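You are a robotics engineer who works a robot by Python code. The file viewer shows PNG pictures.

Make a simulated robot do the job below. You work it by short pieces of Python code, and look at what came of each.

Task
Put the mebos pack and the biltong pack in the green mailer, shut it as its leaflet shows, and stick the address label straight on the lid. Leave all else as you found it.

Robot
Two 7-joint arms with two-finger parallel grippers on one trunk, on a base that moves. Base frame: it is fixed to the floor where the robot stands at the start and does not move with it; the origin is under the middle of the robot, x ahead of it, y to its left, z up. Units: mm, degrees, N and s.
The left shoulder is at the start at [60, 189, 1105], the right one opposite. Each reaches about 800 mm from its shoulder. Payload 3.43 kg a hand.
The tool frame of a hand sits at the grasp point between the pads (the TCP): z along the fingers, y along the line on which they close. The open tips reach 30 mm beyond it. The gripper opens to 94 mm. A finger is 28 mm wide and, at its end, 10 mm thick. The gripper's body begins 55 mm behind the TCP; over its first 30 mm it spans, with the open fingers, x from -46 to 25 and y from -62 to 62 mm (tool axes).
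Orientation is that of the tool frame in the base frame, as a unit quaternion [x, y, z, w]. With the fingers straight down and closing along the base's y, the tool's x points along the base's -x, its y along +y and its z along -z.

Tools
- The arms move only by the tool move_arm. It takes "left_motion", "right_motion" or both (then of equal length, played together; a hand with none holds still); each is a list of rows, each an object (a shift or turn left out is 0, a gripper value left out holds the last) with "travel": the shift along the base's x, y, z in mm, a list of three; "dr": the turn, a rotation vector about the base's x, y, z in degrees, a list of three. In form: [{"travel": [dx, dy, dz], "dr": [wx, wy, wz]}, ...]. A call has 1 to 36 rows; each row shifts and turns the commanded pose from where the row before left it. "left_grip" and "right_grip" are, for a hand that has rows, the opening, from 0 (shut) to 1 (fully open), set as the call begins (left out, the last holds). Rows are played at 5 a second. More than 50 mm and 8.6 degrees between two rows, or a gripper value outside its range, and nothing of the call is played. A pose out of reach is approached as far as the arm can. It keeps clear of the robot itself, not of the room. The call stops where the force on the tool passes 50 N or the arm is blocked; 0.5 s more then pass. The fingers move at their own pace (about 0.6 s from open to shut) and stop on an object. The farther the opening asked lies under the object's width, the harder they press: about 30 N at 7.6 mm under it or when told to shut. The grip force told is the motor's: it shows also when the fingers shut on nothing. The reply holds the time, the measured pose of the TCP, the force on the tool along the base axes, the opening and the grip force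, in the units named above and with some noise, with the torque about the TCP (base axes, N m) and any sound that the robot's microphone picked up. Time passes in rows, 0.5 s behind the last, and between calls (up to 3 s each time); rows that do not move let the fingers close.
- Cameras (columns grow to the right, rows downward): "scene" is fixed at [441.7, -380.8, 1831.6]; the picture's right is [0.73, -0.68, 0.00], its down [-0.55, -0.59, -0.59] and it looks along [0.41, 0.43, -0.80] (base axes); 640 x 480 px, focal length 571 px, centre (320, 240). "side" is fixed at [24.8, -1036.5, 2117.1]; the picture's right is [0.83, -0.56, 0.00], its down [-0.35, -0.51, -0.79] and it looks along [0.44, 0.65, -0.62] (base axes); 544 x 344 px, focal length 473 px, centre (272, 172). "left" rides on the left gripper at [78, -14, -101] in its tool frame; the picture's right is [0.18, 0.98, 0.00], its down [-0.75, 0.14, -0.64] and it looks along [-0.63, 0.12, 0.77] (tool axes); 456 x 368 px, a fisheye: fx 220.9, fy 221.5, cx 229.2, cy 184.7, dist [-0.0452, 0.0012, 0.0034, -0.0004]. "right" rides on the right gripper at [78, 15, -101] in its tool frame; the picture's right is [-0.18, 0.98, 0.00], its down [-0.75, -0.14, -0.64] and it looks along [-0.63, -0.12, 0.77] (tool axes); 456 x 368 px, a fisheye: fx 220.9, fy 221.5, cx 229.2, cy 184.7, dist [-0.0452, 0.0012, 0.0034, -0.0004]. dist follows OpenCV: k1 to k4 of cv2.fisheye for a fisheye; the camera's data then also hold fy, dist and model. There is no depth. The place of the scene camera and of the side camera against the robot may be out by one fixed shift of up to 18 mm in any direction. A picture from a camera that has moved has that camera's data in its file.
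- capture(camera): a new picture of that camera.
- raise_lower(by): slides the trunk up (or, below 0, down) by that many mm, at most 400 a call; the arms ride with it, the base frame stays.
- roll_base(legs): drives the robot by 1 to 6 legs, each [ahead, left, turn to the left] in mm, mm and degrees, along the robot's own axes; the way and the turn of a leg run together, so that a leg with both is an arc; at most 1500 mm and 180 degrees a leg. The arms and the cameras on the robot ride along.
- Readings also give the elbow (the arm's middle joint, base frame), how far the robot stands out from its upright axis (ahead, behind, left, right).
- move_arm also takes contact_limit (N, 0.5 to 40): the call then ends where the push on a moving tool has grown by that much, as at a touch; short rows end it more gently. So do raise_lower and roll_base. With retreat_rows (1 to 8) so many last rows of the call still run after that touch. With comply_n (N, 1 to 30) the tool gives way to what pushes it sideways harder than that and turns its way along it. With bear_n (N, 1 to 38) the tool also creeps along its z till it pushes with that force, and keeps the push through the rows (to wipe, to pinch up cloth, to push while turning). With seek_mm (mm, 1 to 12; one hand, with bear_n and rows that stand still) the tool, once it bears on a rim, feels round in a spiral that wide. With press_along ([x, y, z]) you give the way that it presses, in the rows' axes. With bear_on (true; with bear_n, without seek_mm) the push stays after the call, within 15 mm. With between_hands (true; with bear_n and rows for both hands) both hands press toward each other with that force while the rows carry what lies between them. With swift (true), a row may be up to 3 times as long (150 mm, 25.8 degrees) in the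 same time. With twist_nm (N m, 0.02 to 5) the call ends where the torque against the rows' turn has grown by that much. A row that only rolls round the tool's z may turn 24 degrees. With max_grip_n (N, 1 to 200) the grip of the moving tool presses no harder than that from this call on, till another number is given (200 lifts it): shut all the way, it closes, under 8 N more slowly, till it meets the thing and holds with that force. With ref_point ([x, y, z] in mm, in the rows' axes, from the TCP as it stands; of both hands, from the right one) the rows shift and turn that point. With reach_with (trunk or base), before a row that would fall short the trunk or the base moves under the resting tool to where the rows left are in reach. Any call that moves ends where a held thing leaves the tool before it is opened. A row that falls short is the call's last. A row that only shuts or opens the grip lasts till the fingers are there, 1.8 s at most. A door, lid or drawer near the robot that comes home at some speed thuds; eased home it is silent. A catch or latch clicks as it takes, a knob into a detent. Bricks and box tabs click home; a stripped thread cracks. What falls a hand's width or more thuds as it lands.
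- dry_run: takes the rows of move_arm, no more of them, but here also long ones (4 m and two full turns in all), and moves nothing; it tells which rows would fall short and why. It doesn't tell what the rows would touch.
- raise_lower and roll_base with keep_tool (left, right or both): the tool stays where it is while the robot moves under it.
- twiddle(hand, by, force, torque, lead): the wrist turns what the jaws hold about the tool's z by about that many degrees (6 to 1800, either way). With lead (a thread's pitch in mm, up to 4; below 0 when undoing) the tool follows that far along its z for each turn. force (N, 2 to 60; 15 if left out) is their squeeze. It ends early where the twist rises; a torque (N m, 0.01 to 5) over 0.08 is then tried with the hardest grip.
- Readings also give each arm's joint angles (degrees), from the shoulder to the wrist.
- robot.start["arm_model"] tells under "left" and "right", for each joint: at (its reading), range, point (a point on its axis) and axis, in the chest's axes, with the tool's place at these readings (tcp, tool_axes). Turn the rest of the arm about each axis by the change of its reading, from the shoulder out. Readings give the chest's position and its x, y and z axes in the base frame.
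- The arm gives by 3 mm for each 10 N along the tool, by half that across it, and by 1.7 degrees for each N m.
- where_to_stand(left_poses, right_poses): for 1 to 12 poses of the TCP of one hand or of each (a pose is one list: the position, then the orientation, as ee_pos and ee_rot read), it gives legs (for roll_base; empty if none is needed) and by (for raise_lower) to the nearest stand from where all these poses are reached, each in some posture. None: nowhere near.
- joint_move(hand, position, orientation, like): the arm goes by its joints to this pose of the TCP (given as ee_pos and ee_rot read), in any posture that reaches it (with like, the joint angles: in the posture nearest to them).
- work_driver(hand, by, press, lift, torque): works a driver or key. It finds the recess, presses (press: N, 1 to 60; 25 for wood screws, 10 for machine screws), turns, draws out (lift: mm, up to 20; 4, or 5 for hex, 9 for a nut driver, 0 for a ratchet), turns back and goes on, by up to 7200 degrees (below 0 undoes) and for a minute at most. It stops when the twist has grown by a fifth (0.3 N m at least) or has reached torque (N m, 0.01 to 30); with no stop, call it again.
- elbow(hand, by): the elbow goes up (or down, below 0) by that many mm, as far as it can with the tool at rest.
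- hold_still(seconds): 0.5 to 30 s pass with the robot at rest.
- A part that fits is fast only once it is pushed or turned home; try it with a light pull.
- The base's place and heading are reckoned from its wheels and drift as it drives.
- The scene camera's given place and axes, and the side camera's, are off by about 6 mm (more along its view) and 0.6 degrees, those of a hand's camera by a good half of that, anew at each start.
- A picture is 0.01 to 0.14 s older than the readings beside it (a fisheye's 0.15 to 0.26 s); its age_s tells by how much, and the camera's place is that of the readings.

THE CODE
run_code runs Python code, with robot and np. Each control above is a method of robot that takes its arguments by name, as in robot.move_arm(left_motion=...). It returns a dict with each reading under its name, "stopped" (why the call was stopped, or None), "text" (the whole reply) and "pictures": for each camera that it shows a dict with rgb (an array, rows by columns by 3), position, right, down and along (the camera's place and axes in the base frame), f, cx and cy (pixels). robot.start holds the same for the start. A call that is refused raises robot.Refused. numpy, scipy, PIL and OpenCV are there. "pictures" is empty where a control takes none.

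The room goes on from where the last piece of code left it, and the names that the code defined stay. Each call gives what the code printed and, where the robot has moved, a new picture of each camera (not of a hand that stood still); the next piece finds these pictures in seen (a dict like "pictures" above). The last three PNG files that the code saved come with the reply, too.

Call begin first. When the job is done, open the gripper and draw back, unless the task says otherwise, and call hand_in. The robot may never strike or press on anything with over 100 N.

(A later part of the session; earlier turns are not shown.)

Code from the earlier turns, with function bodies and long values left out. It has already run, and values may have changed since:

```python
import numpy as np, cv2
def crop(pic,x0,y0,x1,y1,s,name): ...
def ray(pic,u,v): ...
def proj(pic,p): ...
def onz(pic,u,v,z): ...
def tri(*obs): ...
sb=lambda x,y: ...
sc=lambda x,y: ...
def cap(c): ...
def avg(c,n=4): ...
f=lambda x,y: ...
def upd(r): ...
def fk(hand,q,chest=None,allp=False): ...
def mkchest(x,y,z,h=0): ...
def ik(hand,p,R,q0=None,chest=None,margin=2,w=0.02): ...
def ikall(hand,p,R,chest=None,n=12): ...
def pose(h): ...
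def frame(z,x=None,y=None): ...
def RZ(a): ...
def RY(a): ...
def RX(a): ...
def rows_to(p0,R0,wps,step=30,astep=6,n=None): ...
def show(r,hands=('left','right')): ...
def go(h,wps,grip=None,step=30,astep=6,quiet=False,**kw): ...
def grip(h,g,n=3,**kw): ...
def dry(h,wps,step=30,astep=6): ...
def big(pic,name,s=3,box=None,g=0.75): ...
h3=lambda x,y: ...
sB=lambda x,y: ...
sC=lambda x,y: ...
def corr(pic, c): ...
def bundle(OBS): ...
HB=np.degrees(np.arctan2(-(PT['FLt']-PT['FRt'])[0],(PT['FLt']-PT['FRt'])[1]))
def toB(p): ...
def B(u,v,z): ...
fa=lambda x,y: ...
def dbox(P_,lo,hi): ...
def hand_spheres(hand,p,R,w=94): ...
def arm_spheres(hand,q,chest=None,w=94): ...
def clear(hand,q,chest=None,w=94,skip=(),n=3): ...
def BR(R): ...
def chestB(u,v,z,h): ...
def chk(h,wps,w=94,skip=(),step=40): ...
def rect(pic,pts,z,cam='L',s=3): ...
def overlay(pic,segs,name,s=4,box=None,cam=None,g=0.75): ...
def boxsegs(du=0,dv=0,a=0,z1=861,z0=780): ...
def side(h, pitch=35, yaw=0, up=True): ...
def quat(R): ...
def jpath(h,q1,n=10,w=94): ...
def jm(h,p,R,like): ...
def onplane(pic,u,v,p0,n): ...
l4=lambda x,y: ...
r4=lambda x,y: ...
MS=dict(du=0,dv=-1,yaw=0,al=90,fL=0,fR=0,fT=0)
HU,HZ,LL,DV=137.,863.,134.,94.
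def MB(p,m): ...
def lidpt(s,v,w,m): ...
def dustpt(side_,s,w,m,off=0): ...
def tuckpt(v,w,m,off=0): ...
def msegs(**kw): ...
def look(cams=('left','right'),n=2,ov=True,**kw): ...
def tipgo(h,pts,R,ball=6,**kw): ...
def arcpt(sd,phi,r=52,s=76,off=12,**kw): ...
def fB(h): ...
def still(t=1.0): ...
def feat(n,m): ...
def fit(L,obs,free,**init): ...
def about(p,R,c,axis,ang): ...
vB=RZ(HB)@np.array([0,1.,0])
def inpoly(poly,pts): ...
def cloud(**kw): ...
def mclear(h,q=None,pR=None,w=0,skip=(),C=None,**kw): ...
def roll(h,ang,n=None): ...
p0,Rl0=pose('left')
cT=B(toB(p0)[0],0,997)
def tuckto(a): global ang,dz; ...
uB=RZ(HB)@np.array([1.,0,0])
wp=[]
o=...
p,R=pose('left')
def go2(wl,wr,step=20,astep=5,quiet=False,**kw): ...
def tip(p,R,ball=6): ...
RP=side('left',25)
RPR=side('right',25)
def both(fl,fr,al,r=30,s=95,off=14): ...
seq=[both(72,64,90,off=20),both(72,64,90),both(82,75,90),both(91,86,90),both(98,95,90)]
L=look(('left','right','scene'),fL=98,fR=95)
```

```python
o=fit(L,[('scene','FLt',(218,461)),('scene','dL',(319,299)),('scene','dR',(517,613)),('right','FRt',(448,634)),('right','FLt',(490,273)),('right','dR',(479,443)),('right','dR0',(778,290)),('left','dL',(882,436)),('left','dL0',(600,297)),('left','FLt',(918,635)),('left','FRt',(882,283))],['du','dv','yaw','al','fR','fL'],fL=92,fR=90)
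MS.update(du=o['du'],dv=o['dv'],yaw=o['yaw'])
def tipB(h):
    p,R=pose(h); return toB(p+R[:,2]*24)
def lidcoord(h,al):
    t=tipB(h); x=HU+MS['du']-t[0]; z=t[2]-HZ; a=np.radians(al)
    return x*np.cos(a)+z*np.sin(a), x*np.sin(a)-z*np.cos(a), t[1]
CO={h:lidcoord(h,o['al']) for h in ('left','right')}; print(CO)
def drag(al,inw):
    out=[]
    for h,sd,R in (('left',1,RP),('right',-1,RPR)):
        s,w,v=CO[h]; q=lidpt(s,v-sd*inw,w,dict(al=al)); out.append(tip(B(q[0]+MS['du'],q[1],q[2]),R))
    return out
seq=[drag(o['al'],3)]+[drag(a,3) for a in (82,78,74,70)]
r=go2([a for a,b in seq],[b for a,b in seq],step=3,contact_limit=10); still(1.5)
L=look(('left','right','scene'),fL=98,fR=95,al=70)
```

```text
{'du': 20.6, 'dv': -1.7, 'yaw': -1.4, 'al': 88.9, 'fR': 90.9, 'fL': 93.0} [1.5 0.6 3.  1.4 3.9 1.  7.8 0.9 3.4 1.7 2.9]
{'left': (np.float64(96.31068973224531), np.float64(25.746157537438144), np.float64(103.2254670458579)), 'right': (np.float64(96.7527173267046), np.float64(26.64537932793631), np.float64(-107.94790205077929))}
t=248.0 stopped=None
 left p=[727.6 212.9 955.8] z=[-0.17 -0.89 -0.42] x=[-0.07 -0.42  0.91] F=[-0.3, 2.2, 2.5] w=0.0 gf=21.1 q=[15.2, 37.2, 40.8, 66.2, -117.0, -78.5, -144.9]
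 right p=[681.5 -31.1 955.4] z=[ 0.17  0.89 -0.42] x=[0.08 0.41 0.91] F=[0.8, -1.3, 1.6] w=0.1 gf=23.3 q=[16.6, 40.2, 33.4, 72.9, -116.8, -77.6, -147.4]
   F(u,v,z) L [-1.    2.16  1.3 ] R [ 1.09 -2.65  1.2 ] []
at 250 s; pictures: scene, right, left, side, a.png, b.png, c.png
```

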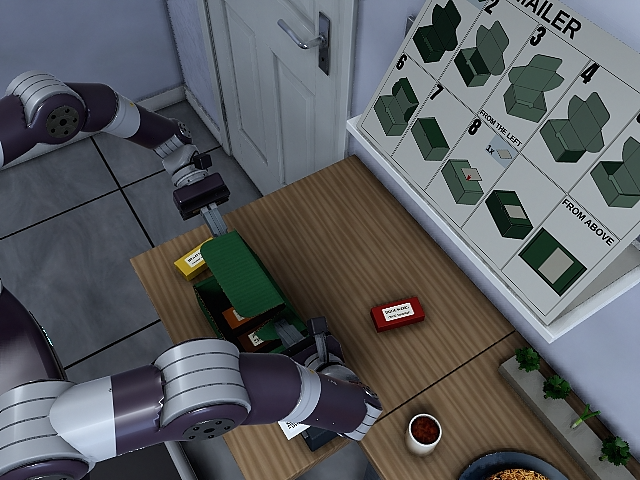

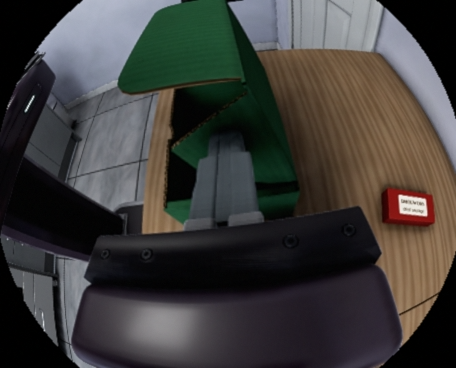

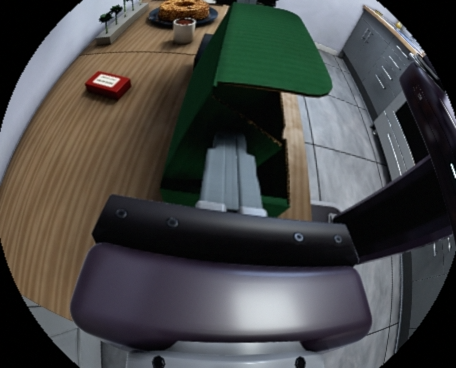

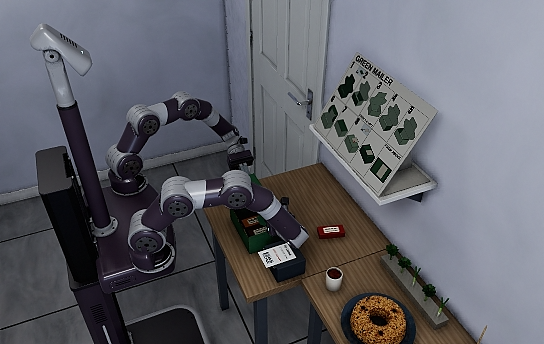

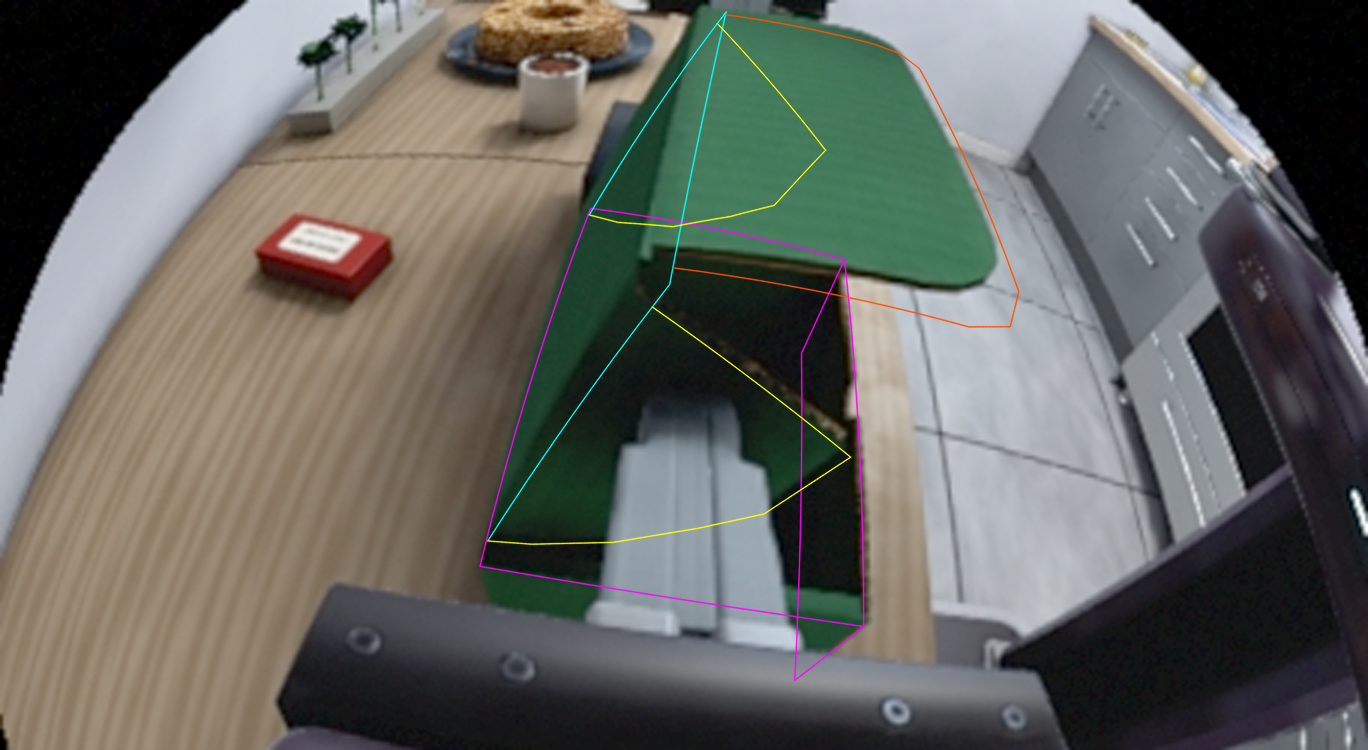

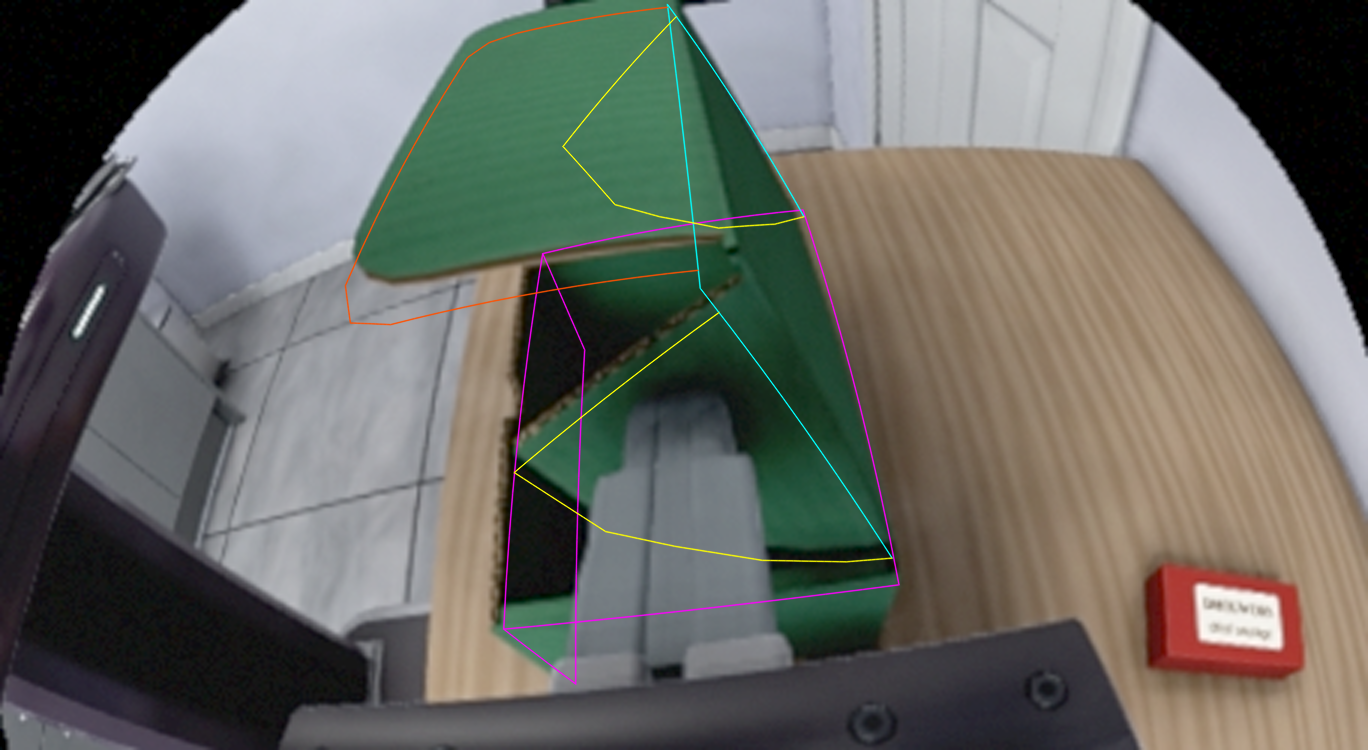

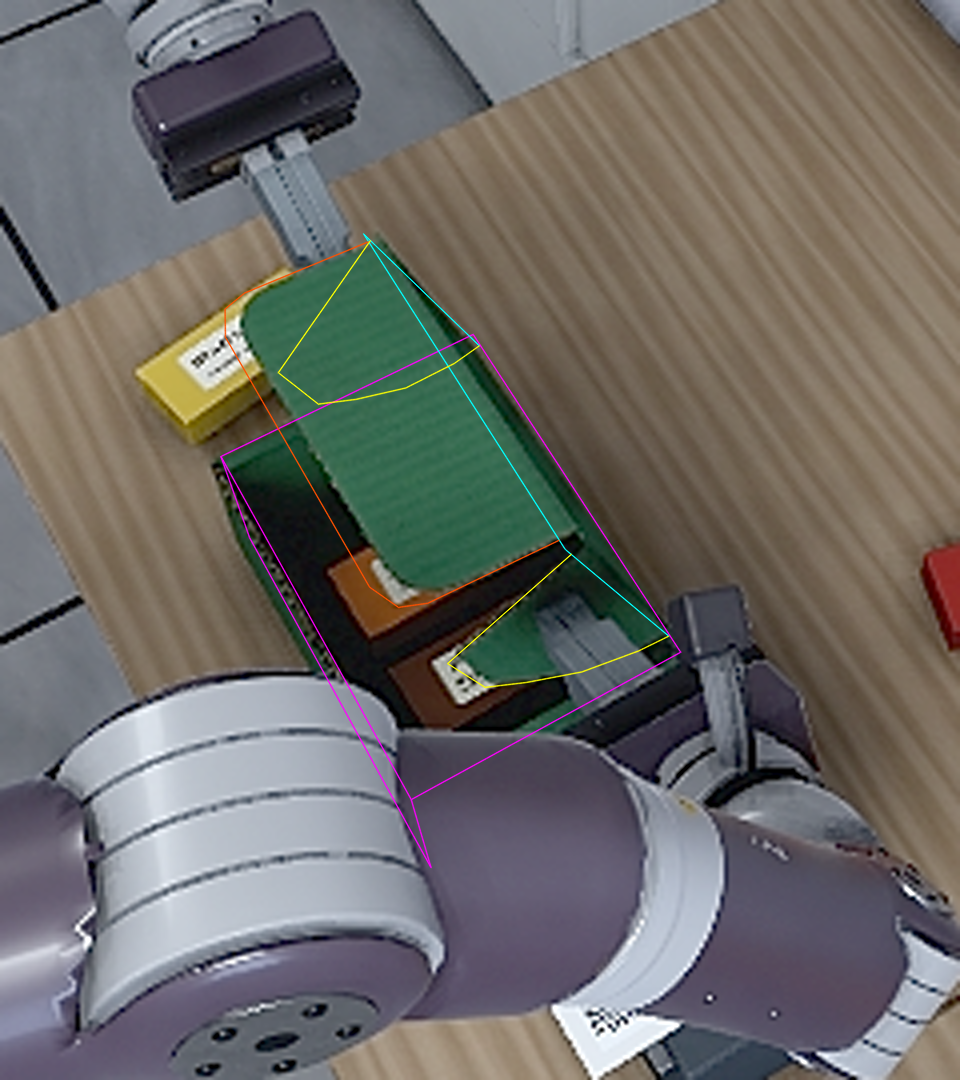

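```python
MS.update(du=18.5,dv=-2,yaw=-1)
def drag(al,inw,ds=0):
    out=[]
    for h,sd,R in (('left',1,RP),('right',-1,RPR)):
        s,w,v=CO[h]; q=lidpt(s+ds,v-sd*inw,w,dict(al=al)); out.append(tip(B(q[0]+20.6,q[1],q[2]),R))
    return out
for al in ((66,62,58),(54,50,46)):
    seq=[drag(a,3) for a in al]
    r=go2([a for a,b in seq],[b for a,b in seq],step=3,contact_limit=8,quiet=True); print(r['stopped']); still(1.5)
L=look(('left','right','scene'),fL=97,fR=96,al=50)
```

```text
None
   F(u,v,z) L [-0.86  1.37  1.6 ] R [ 0.11 -1.71  1.1 ] []
None
   F(u,v,z) L [-0.14  0.79  0.3 ] R [ 0.48 -1.54 -0.1 ] []
at 257 s; pictures: scene, right, left, side, a.png, b.png, c.png
```

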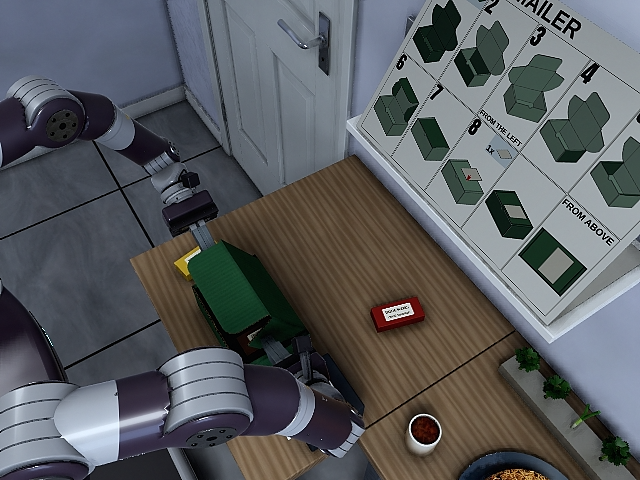

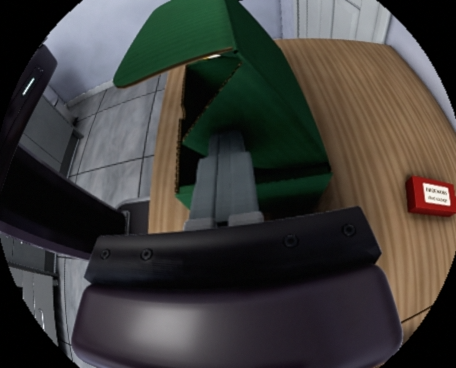

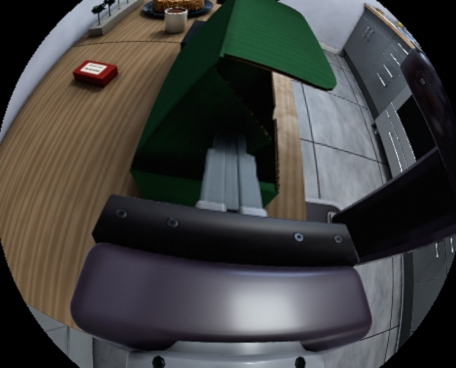

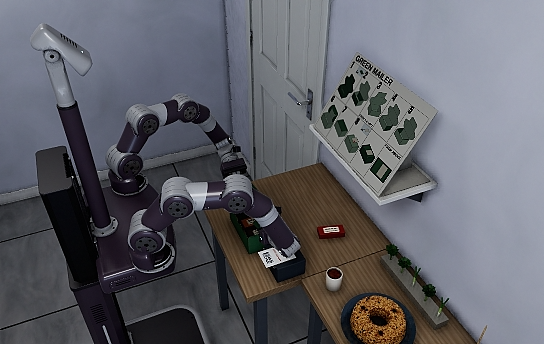

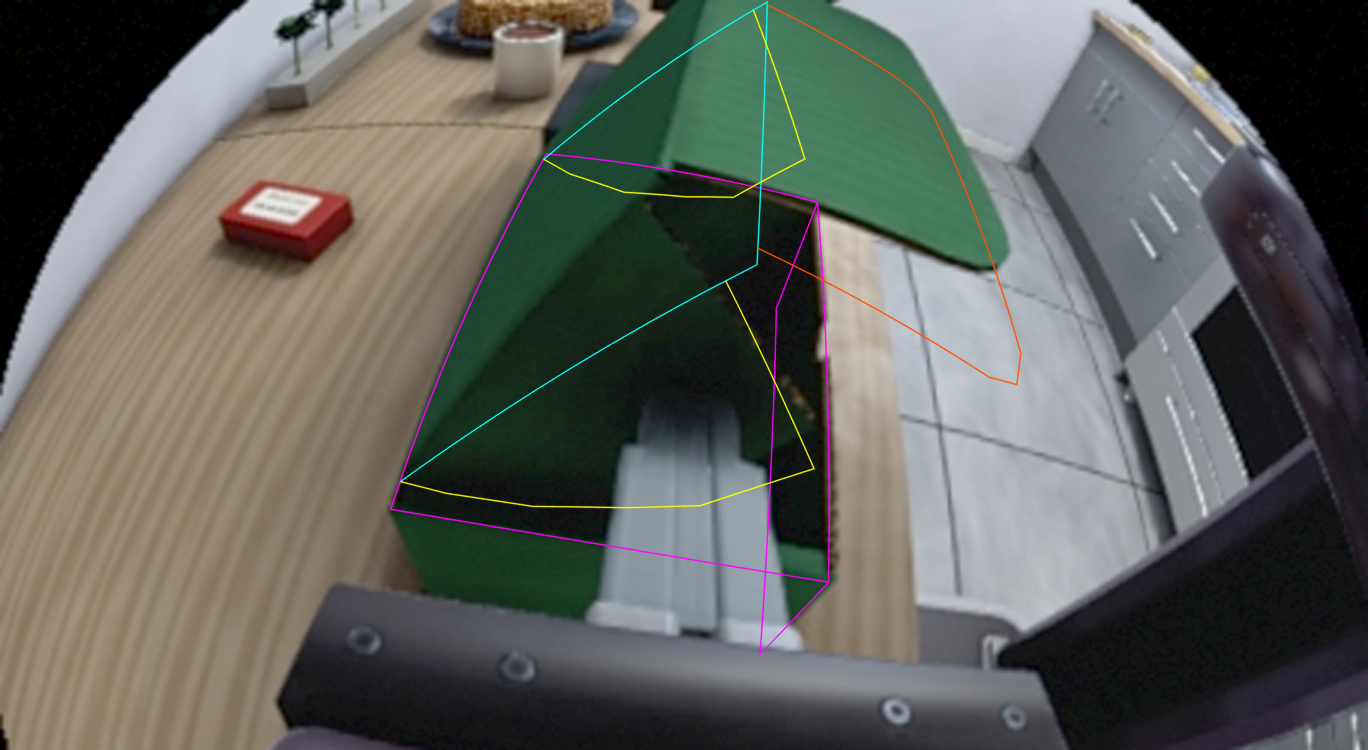

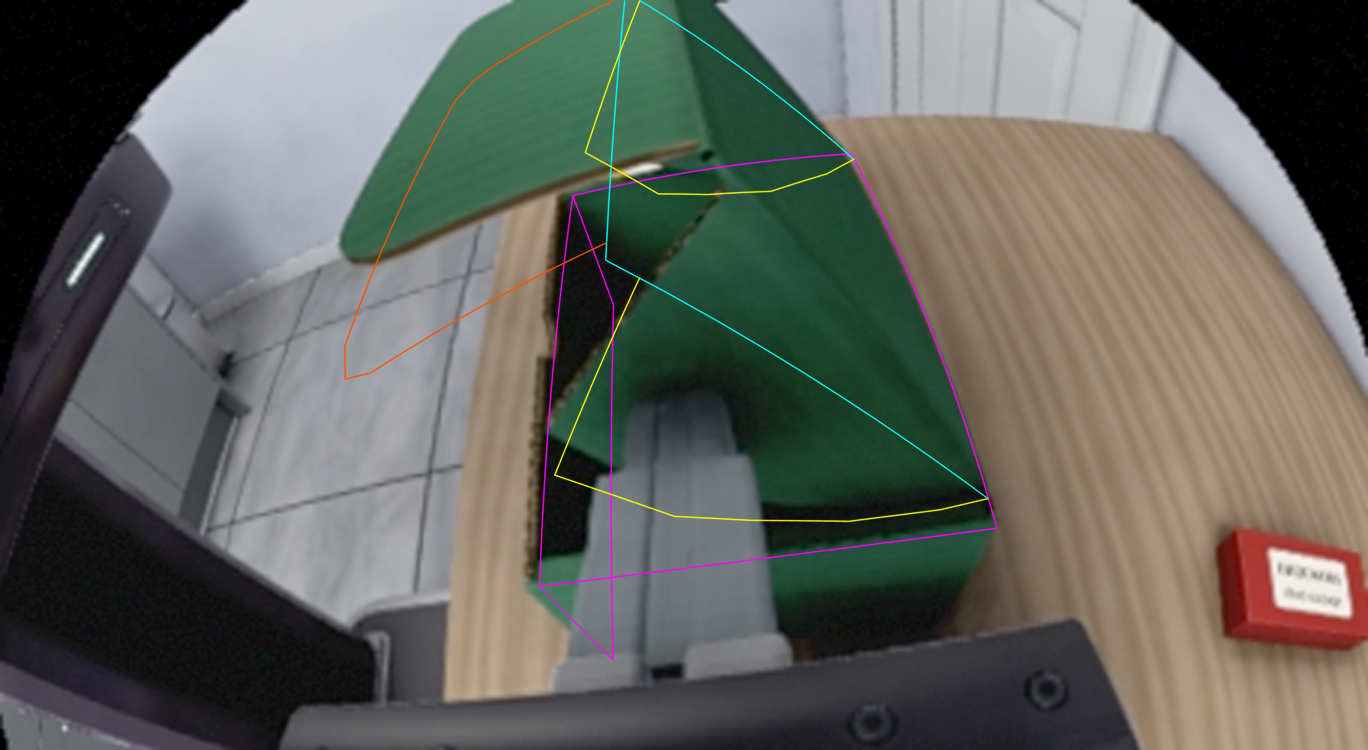

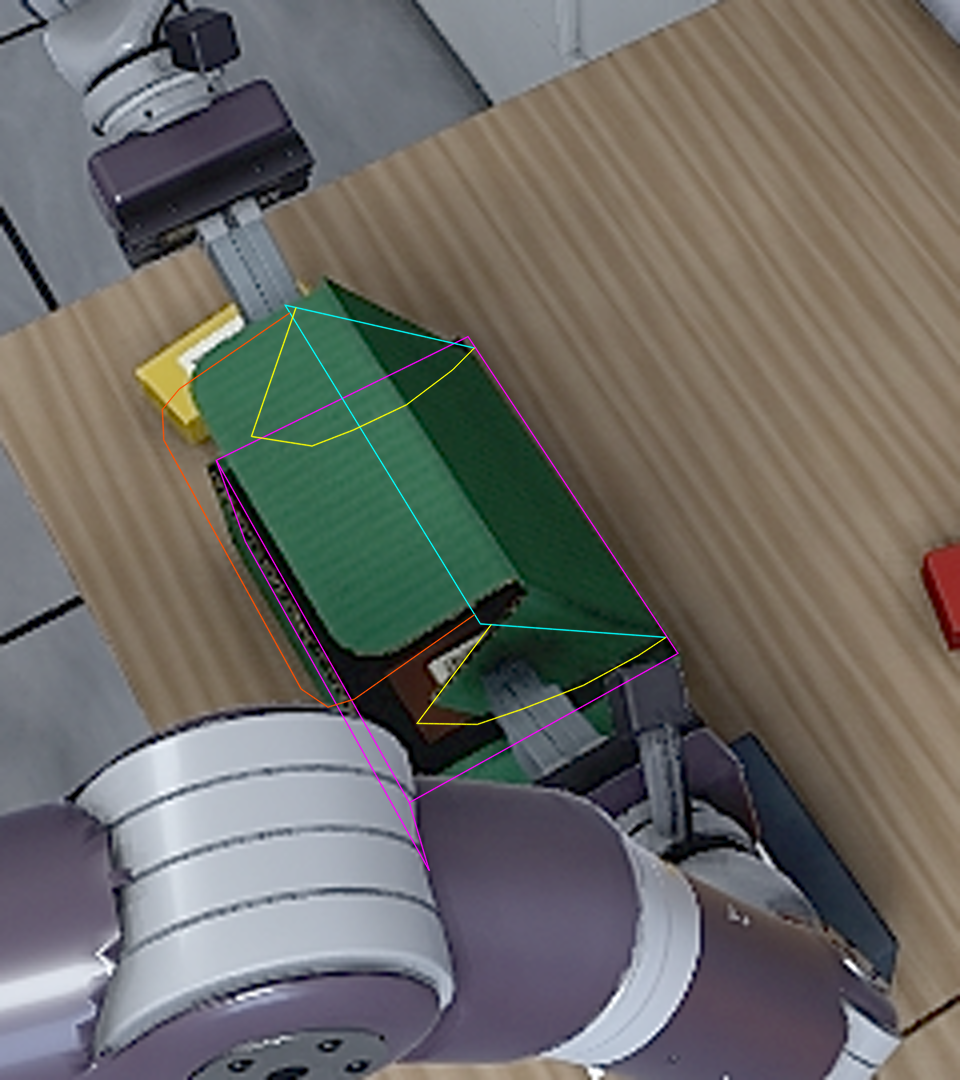

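```python
seq=[drag(a,3) for a in (52,58,64,70)]+[drag(73,-6),drag(76,-18),drag(80,-40)]
r=go2([a for a,b in seq],[b for a,b in seq],step=4,contact_limit=8,quiet=True); print(r['stopped']); still(1.5)
L=look(('left','right','scene'),fL=72,fR=66,al=86)
```

```text
None
   F(u,v,z) L [-0.05  0.3   0.3 ] R [ 0.51 -0.01 -0.5 ] []
at 265 s; pictures: scene, right, left, side, a.png, b.png, c.png
```

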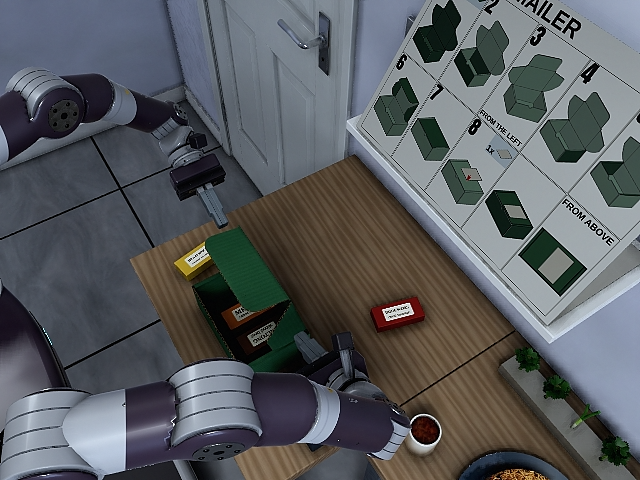

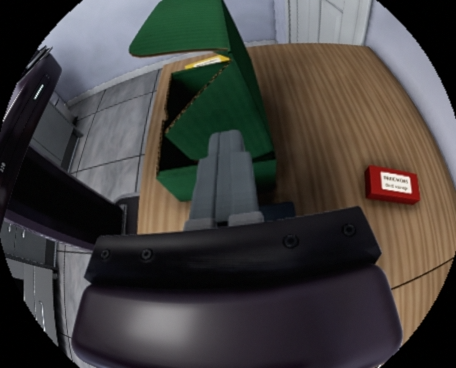

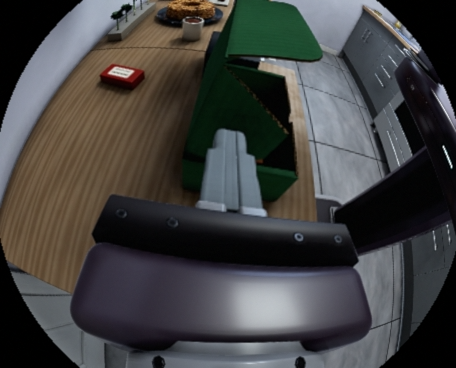

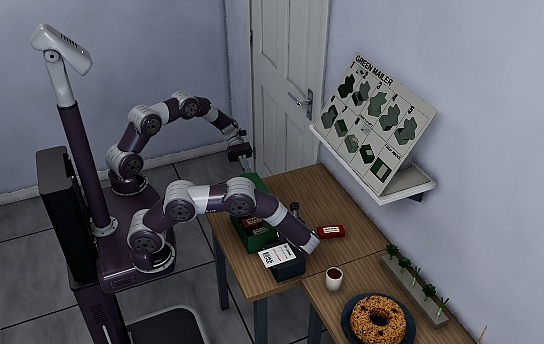

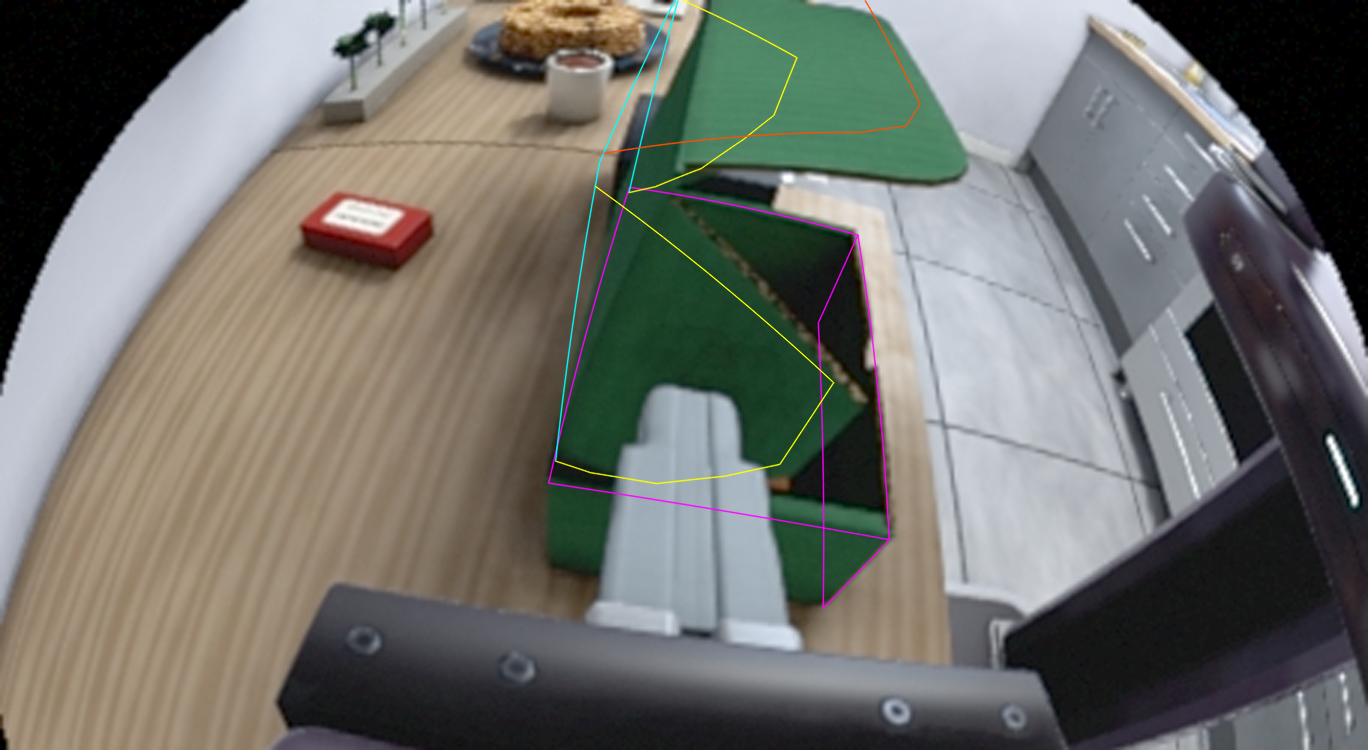

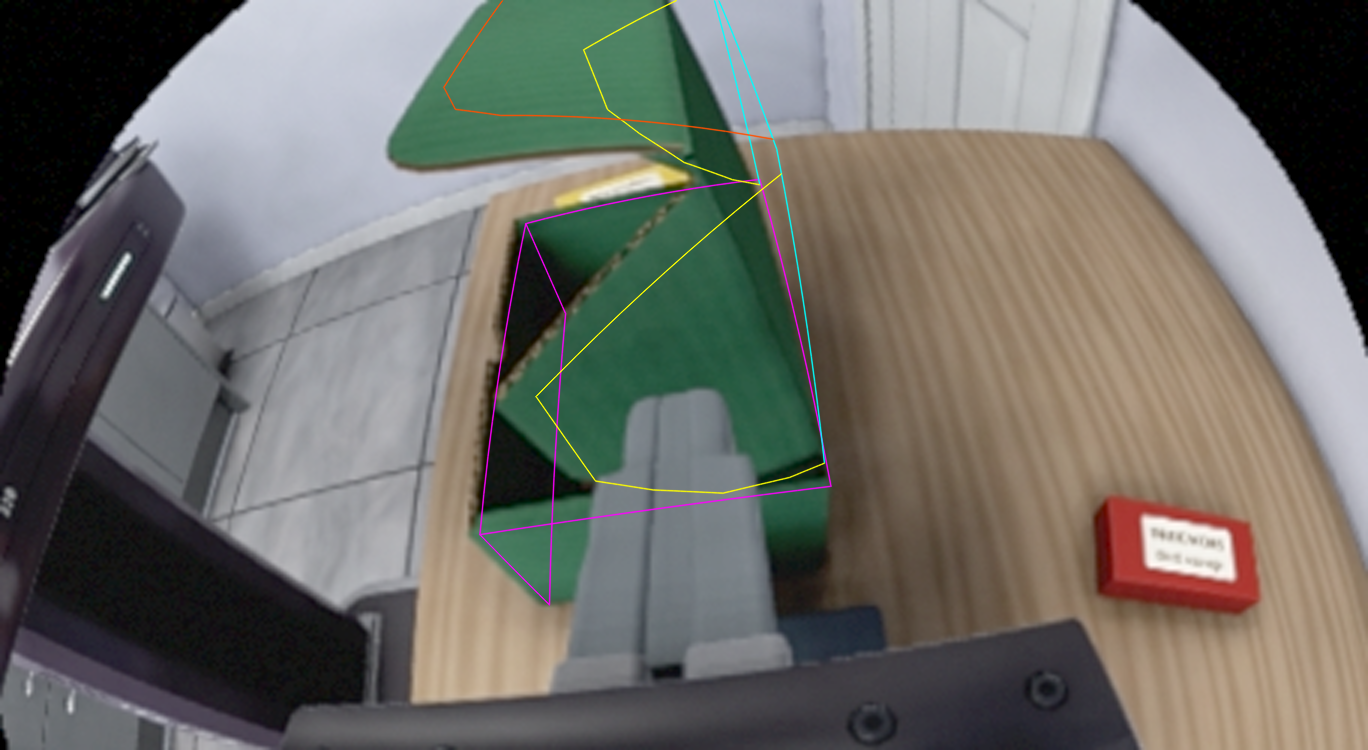

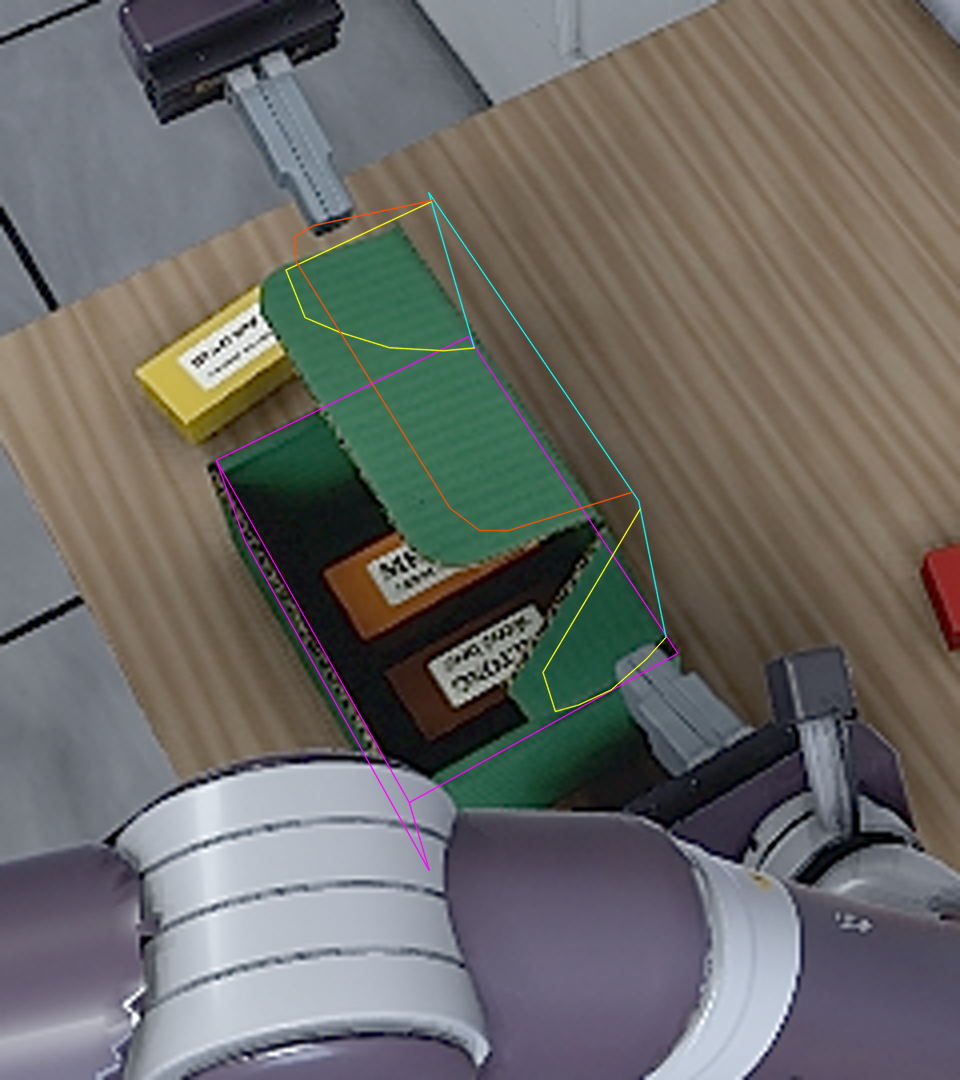

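```python
o=fit(L,[('scene','FLt',(209,466)),('scene','dR',(507,688)),('scene','cR',(598,520)),('scene','cL',(400,228)),('right','FRt',(470,532)),('right','FLt',(515,218)),('right','dR',(497,398)),('right','dR0',(690,192)),('left','dL',(868,401)),('left','dL0',(672,198)),('left','FLt',(889,540)),('left','FRt',(858,233))],['du','dv','yaw','al','fR','fL'],al=77,fL=75,fR=70)
MS.update(o)
def tip2(al,inw,w=19,s=100,vL=101.2,vR=-105.5):
    # ball centres; the contact corner (7 mm behind, 9 mm above) follows the lid's arc from where it first bears
    out=[]
    for sd,R,v in ((1,RP,vL),(-1,RPR,vR)):
        c0=lidpt(s,v-sd*inw,w,dict(al=AL0))+[7,0,9]-[HU,0,HZ]
        c=RY(al-AL0)@c0+[HU,0,HZ]-[7,0,9]
        c[0]+=MS['du']-np.radians(MS['yaw'])*c[1]
        out.append(tip(B(*c),R))
    return out
AL0=o['al']; print(toB(tip2(AL0,0)[0][0]),toB(tip2(50,0)[0][0]))
seq=[tip2(AL0,-30),tip2(AL0,-14)]
go2([a for a,b in seq],[b for a,b in seq],step=10,quiet=True)
seq=[tip2(AL0,-6),tip2(AL0,-1)]
r=go2([a for a,b in seq],[b for a,b in seq],step=2,contact_limit=10,quiet=True); print(r['stopped']); still(2); print(tipB('left'),tipB('right'))
L=look(('left','right','scene'),fL=95,fR=95)
```

```text
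{'du': 16.5, 'dv': -2.7, 'yaw': -1.1, 'al': 78.4, 'fR': 75.5, 'fL': 76.7} [1.4 3.5 1.6 1.7 2.  3.3 2.8 3.3 0.6 1.5 1.2 1.1]
[116.72 122.95 967.28] [ 71.49 122.95 939.78]
None
   F(u,v,z) L [ 0.66  1.95 -0.4 ] R [ 0.52 -1.74  0.3 ] []
[117.82 104.48 957.99] [ 113.68 -107.15  955.61]
at 270 s; pictures: scene, right, left, side, a.png, b.png, c.png
```

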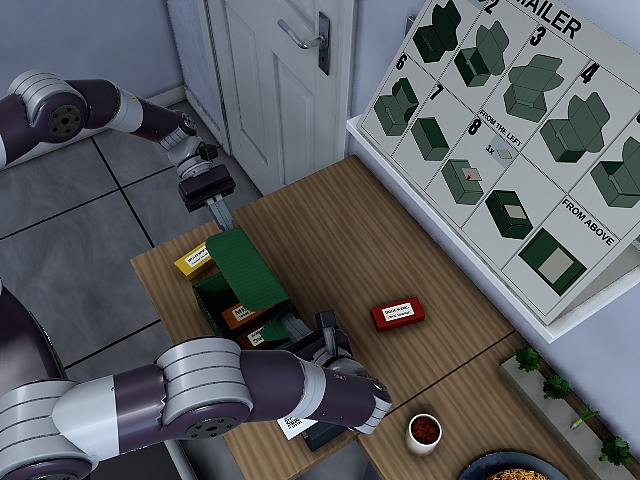

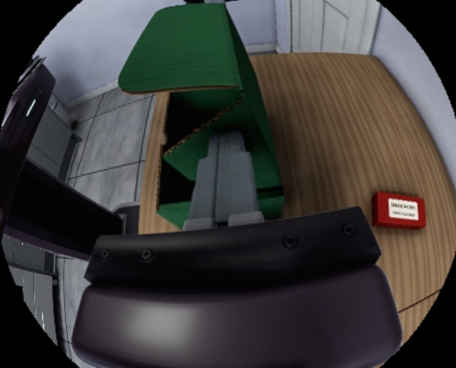

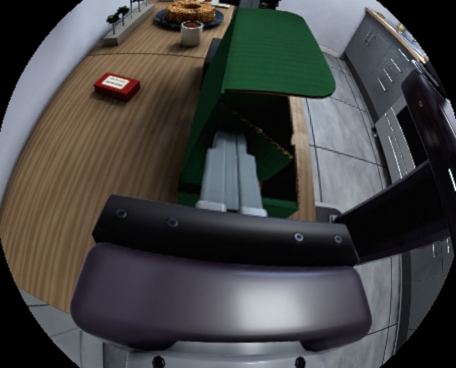

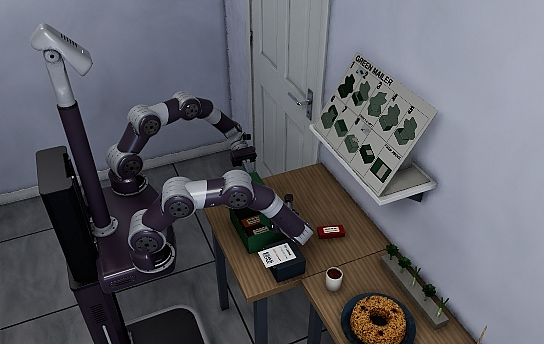

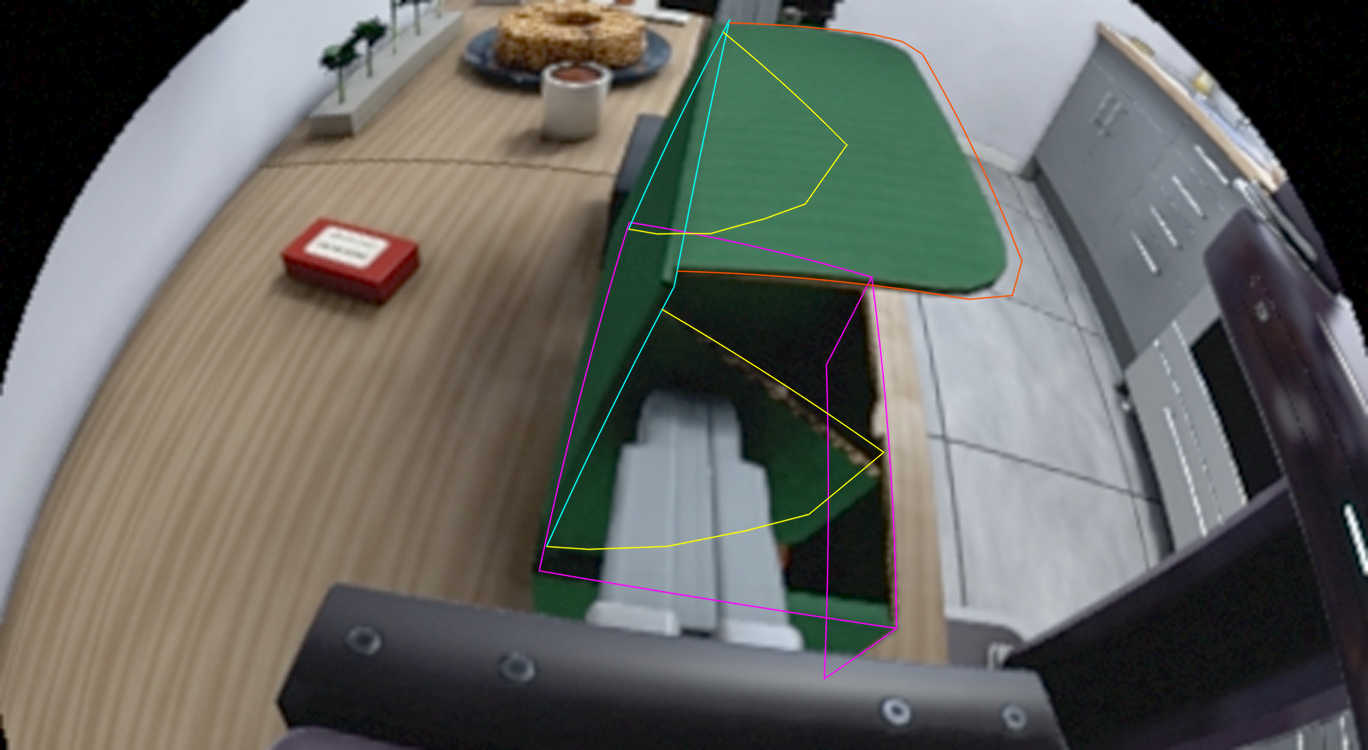

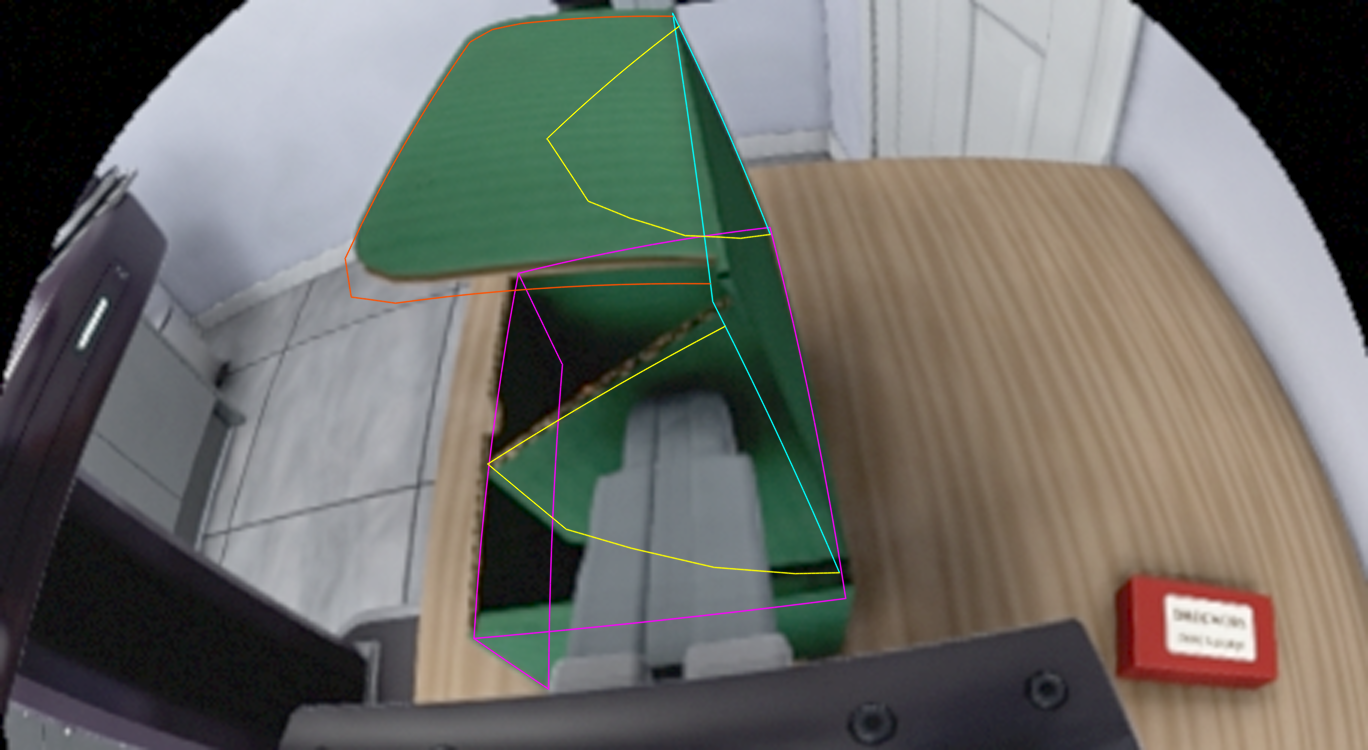

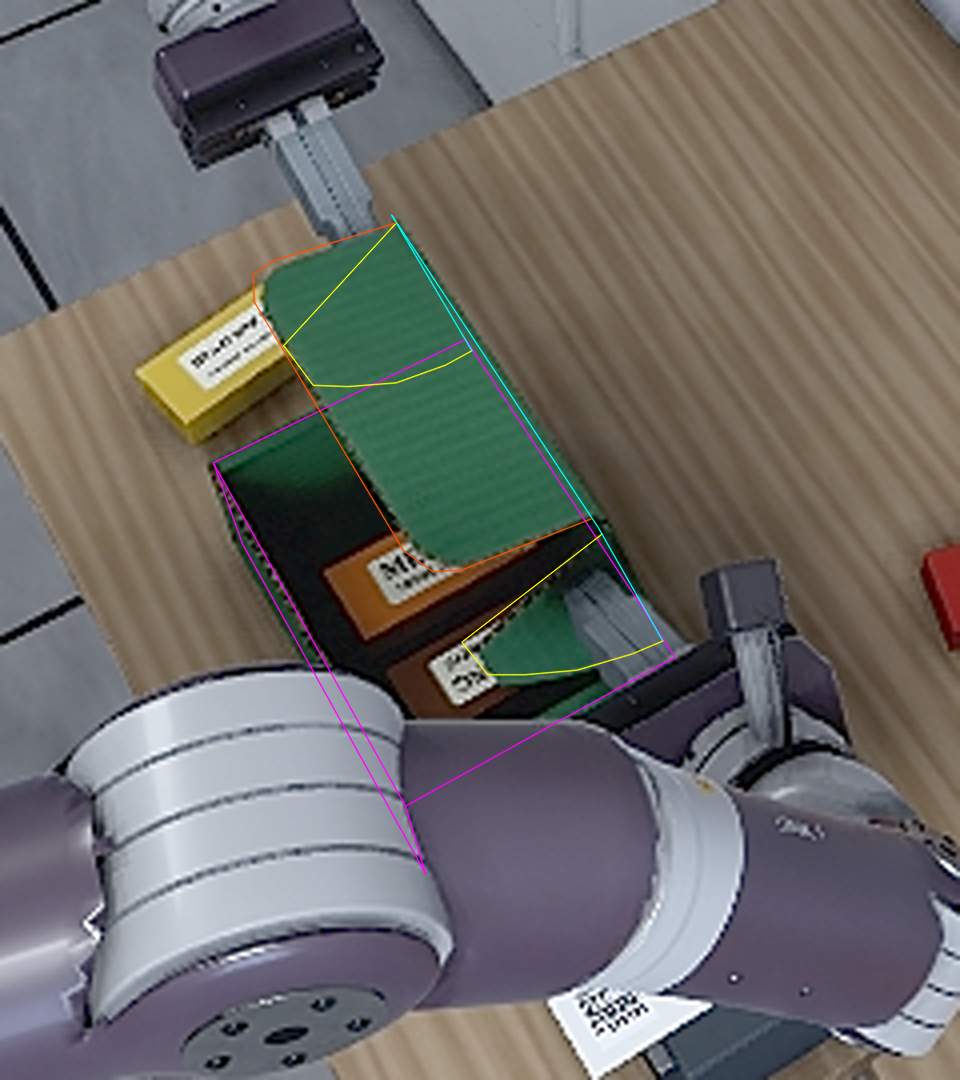

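```python
seq=[tip2(AL0,0.7)]
r=go2([a for a,b in seq],[b for a,b in seq],step=2,contact_limit=10,quiet=True); still(2); print(tipB('left'),tipB('right'))
for al in ((74,70,66),(62,58,54)):
    seq=[tip2(a,0.7) for a in al]
    r=go2([a for a,b in seq],[b for a,b in seq],step=3,contact_limit=8,quiet=True); print(r['stopped']); still(1); print(tipB('left'),tipB('right'))
L=look(('left','right','scene'),fL=98,fR=98,al=55)
```

```text
F(u,v,z) L [-0.04  4.67  1.8 ] R [-0.77 -3.6  -2.  ] []
[114.92 102.32 956.83] [ 112.18 -105.97  957.34]
None
   F(u,v,z) L [-0.28  4.32  1.8 ] R [ 0.01 -5.08  0.2 ] []
[ 95.    99.31 947.96] [  91.09 -103.49  948.82]
None
   F(u,v,z) L [-0.43  3.48  0.4 ] R [ 0.4  -2.77  0.9 ] []
[ 77.26 100.26 935.22] [  72.43 -105.63  935.49]
at 280 s; pictures: scene, right, left, side, a.png, b.png, c.png
```

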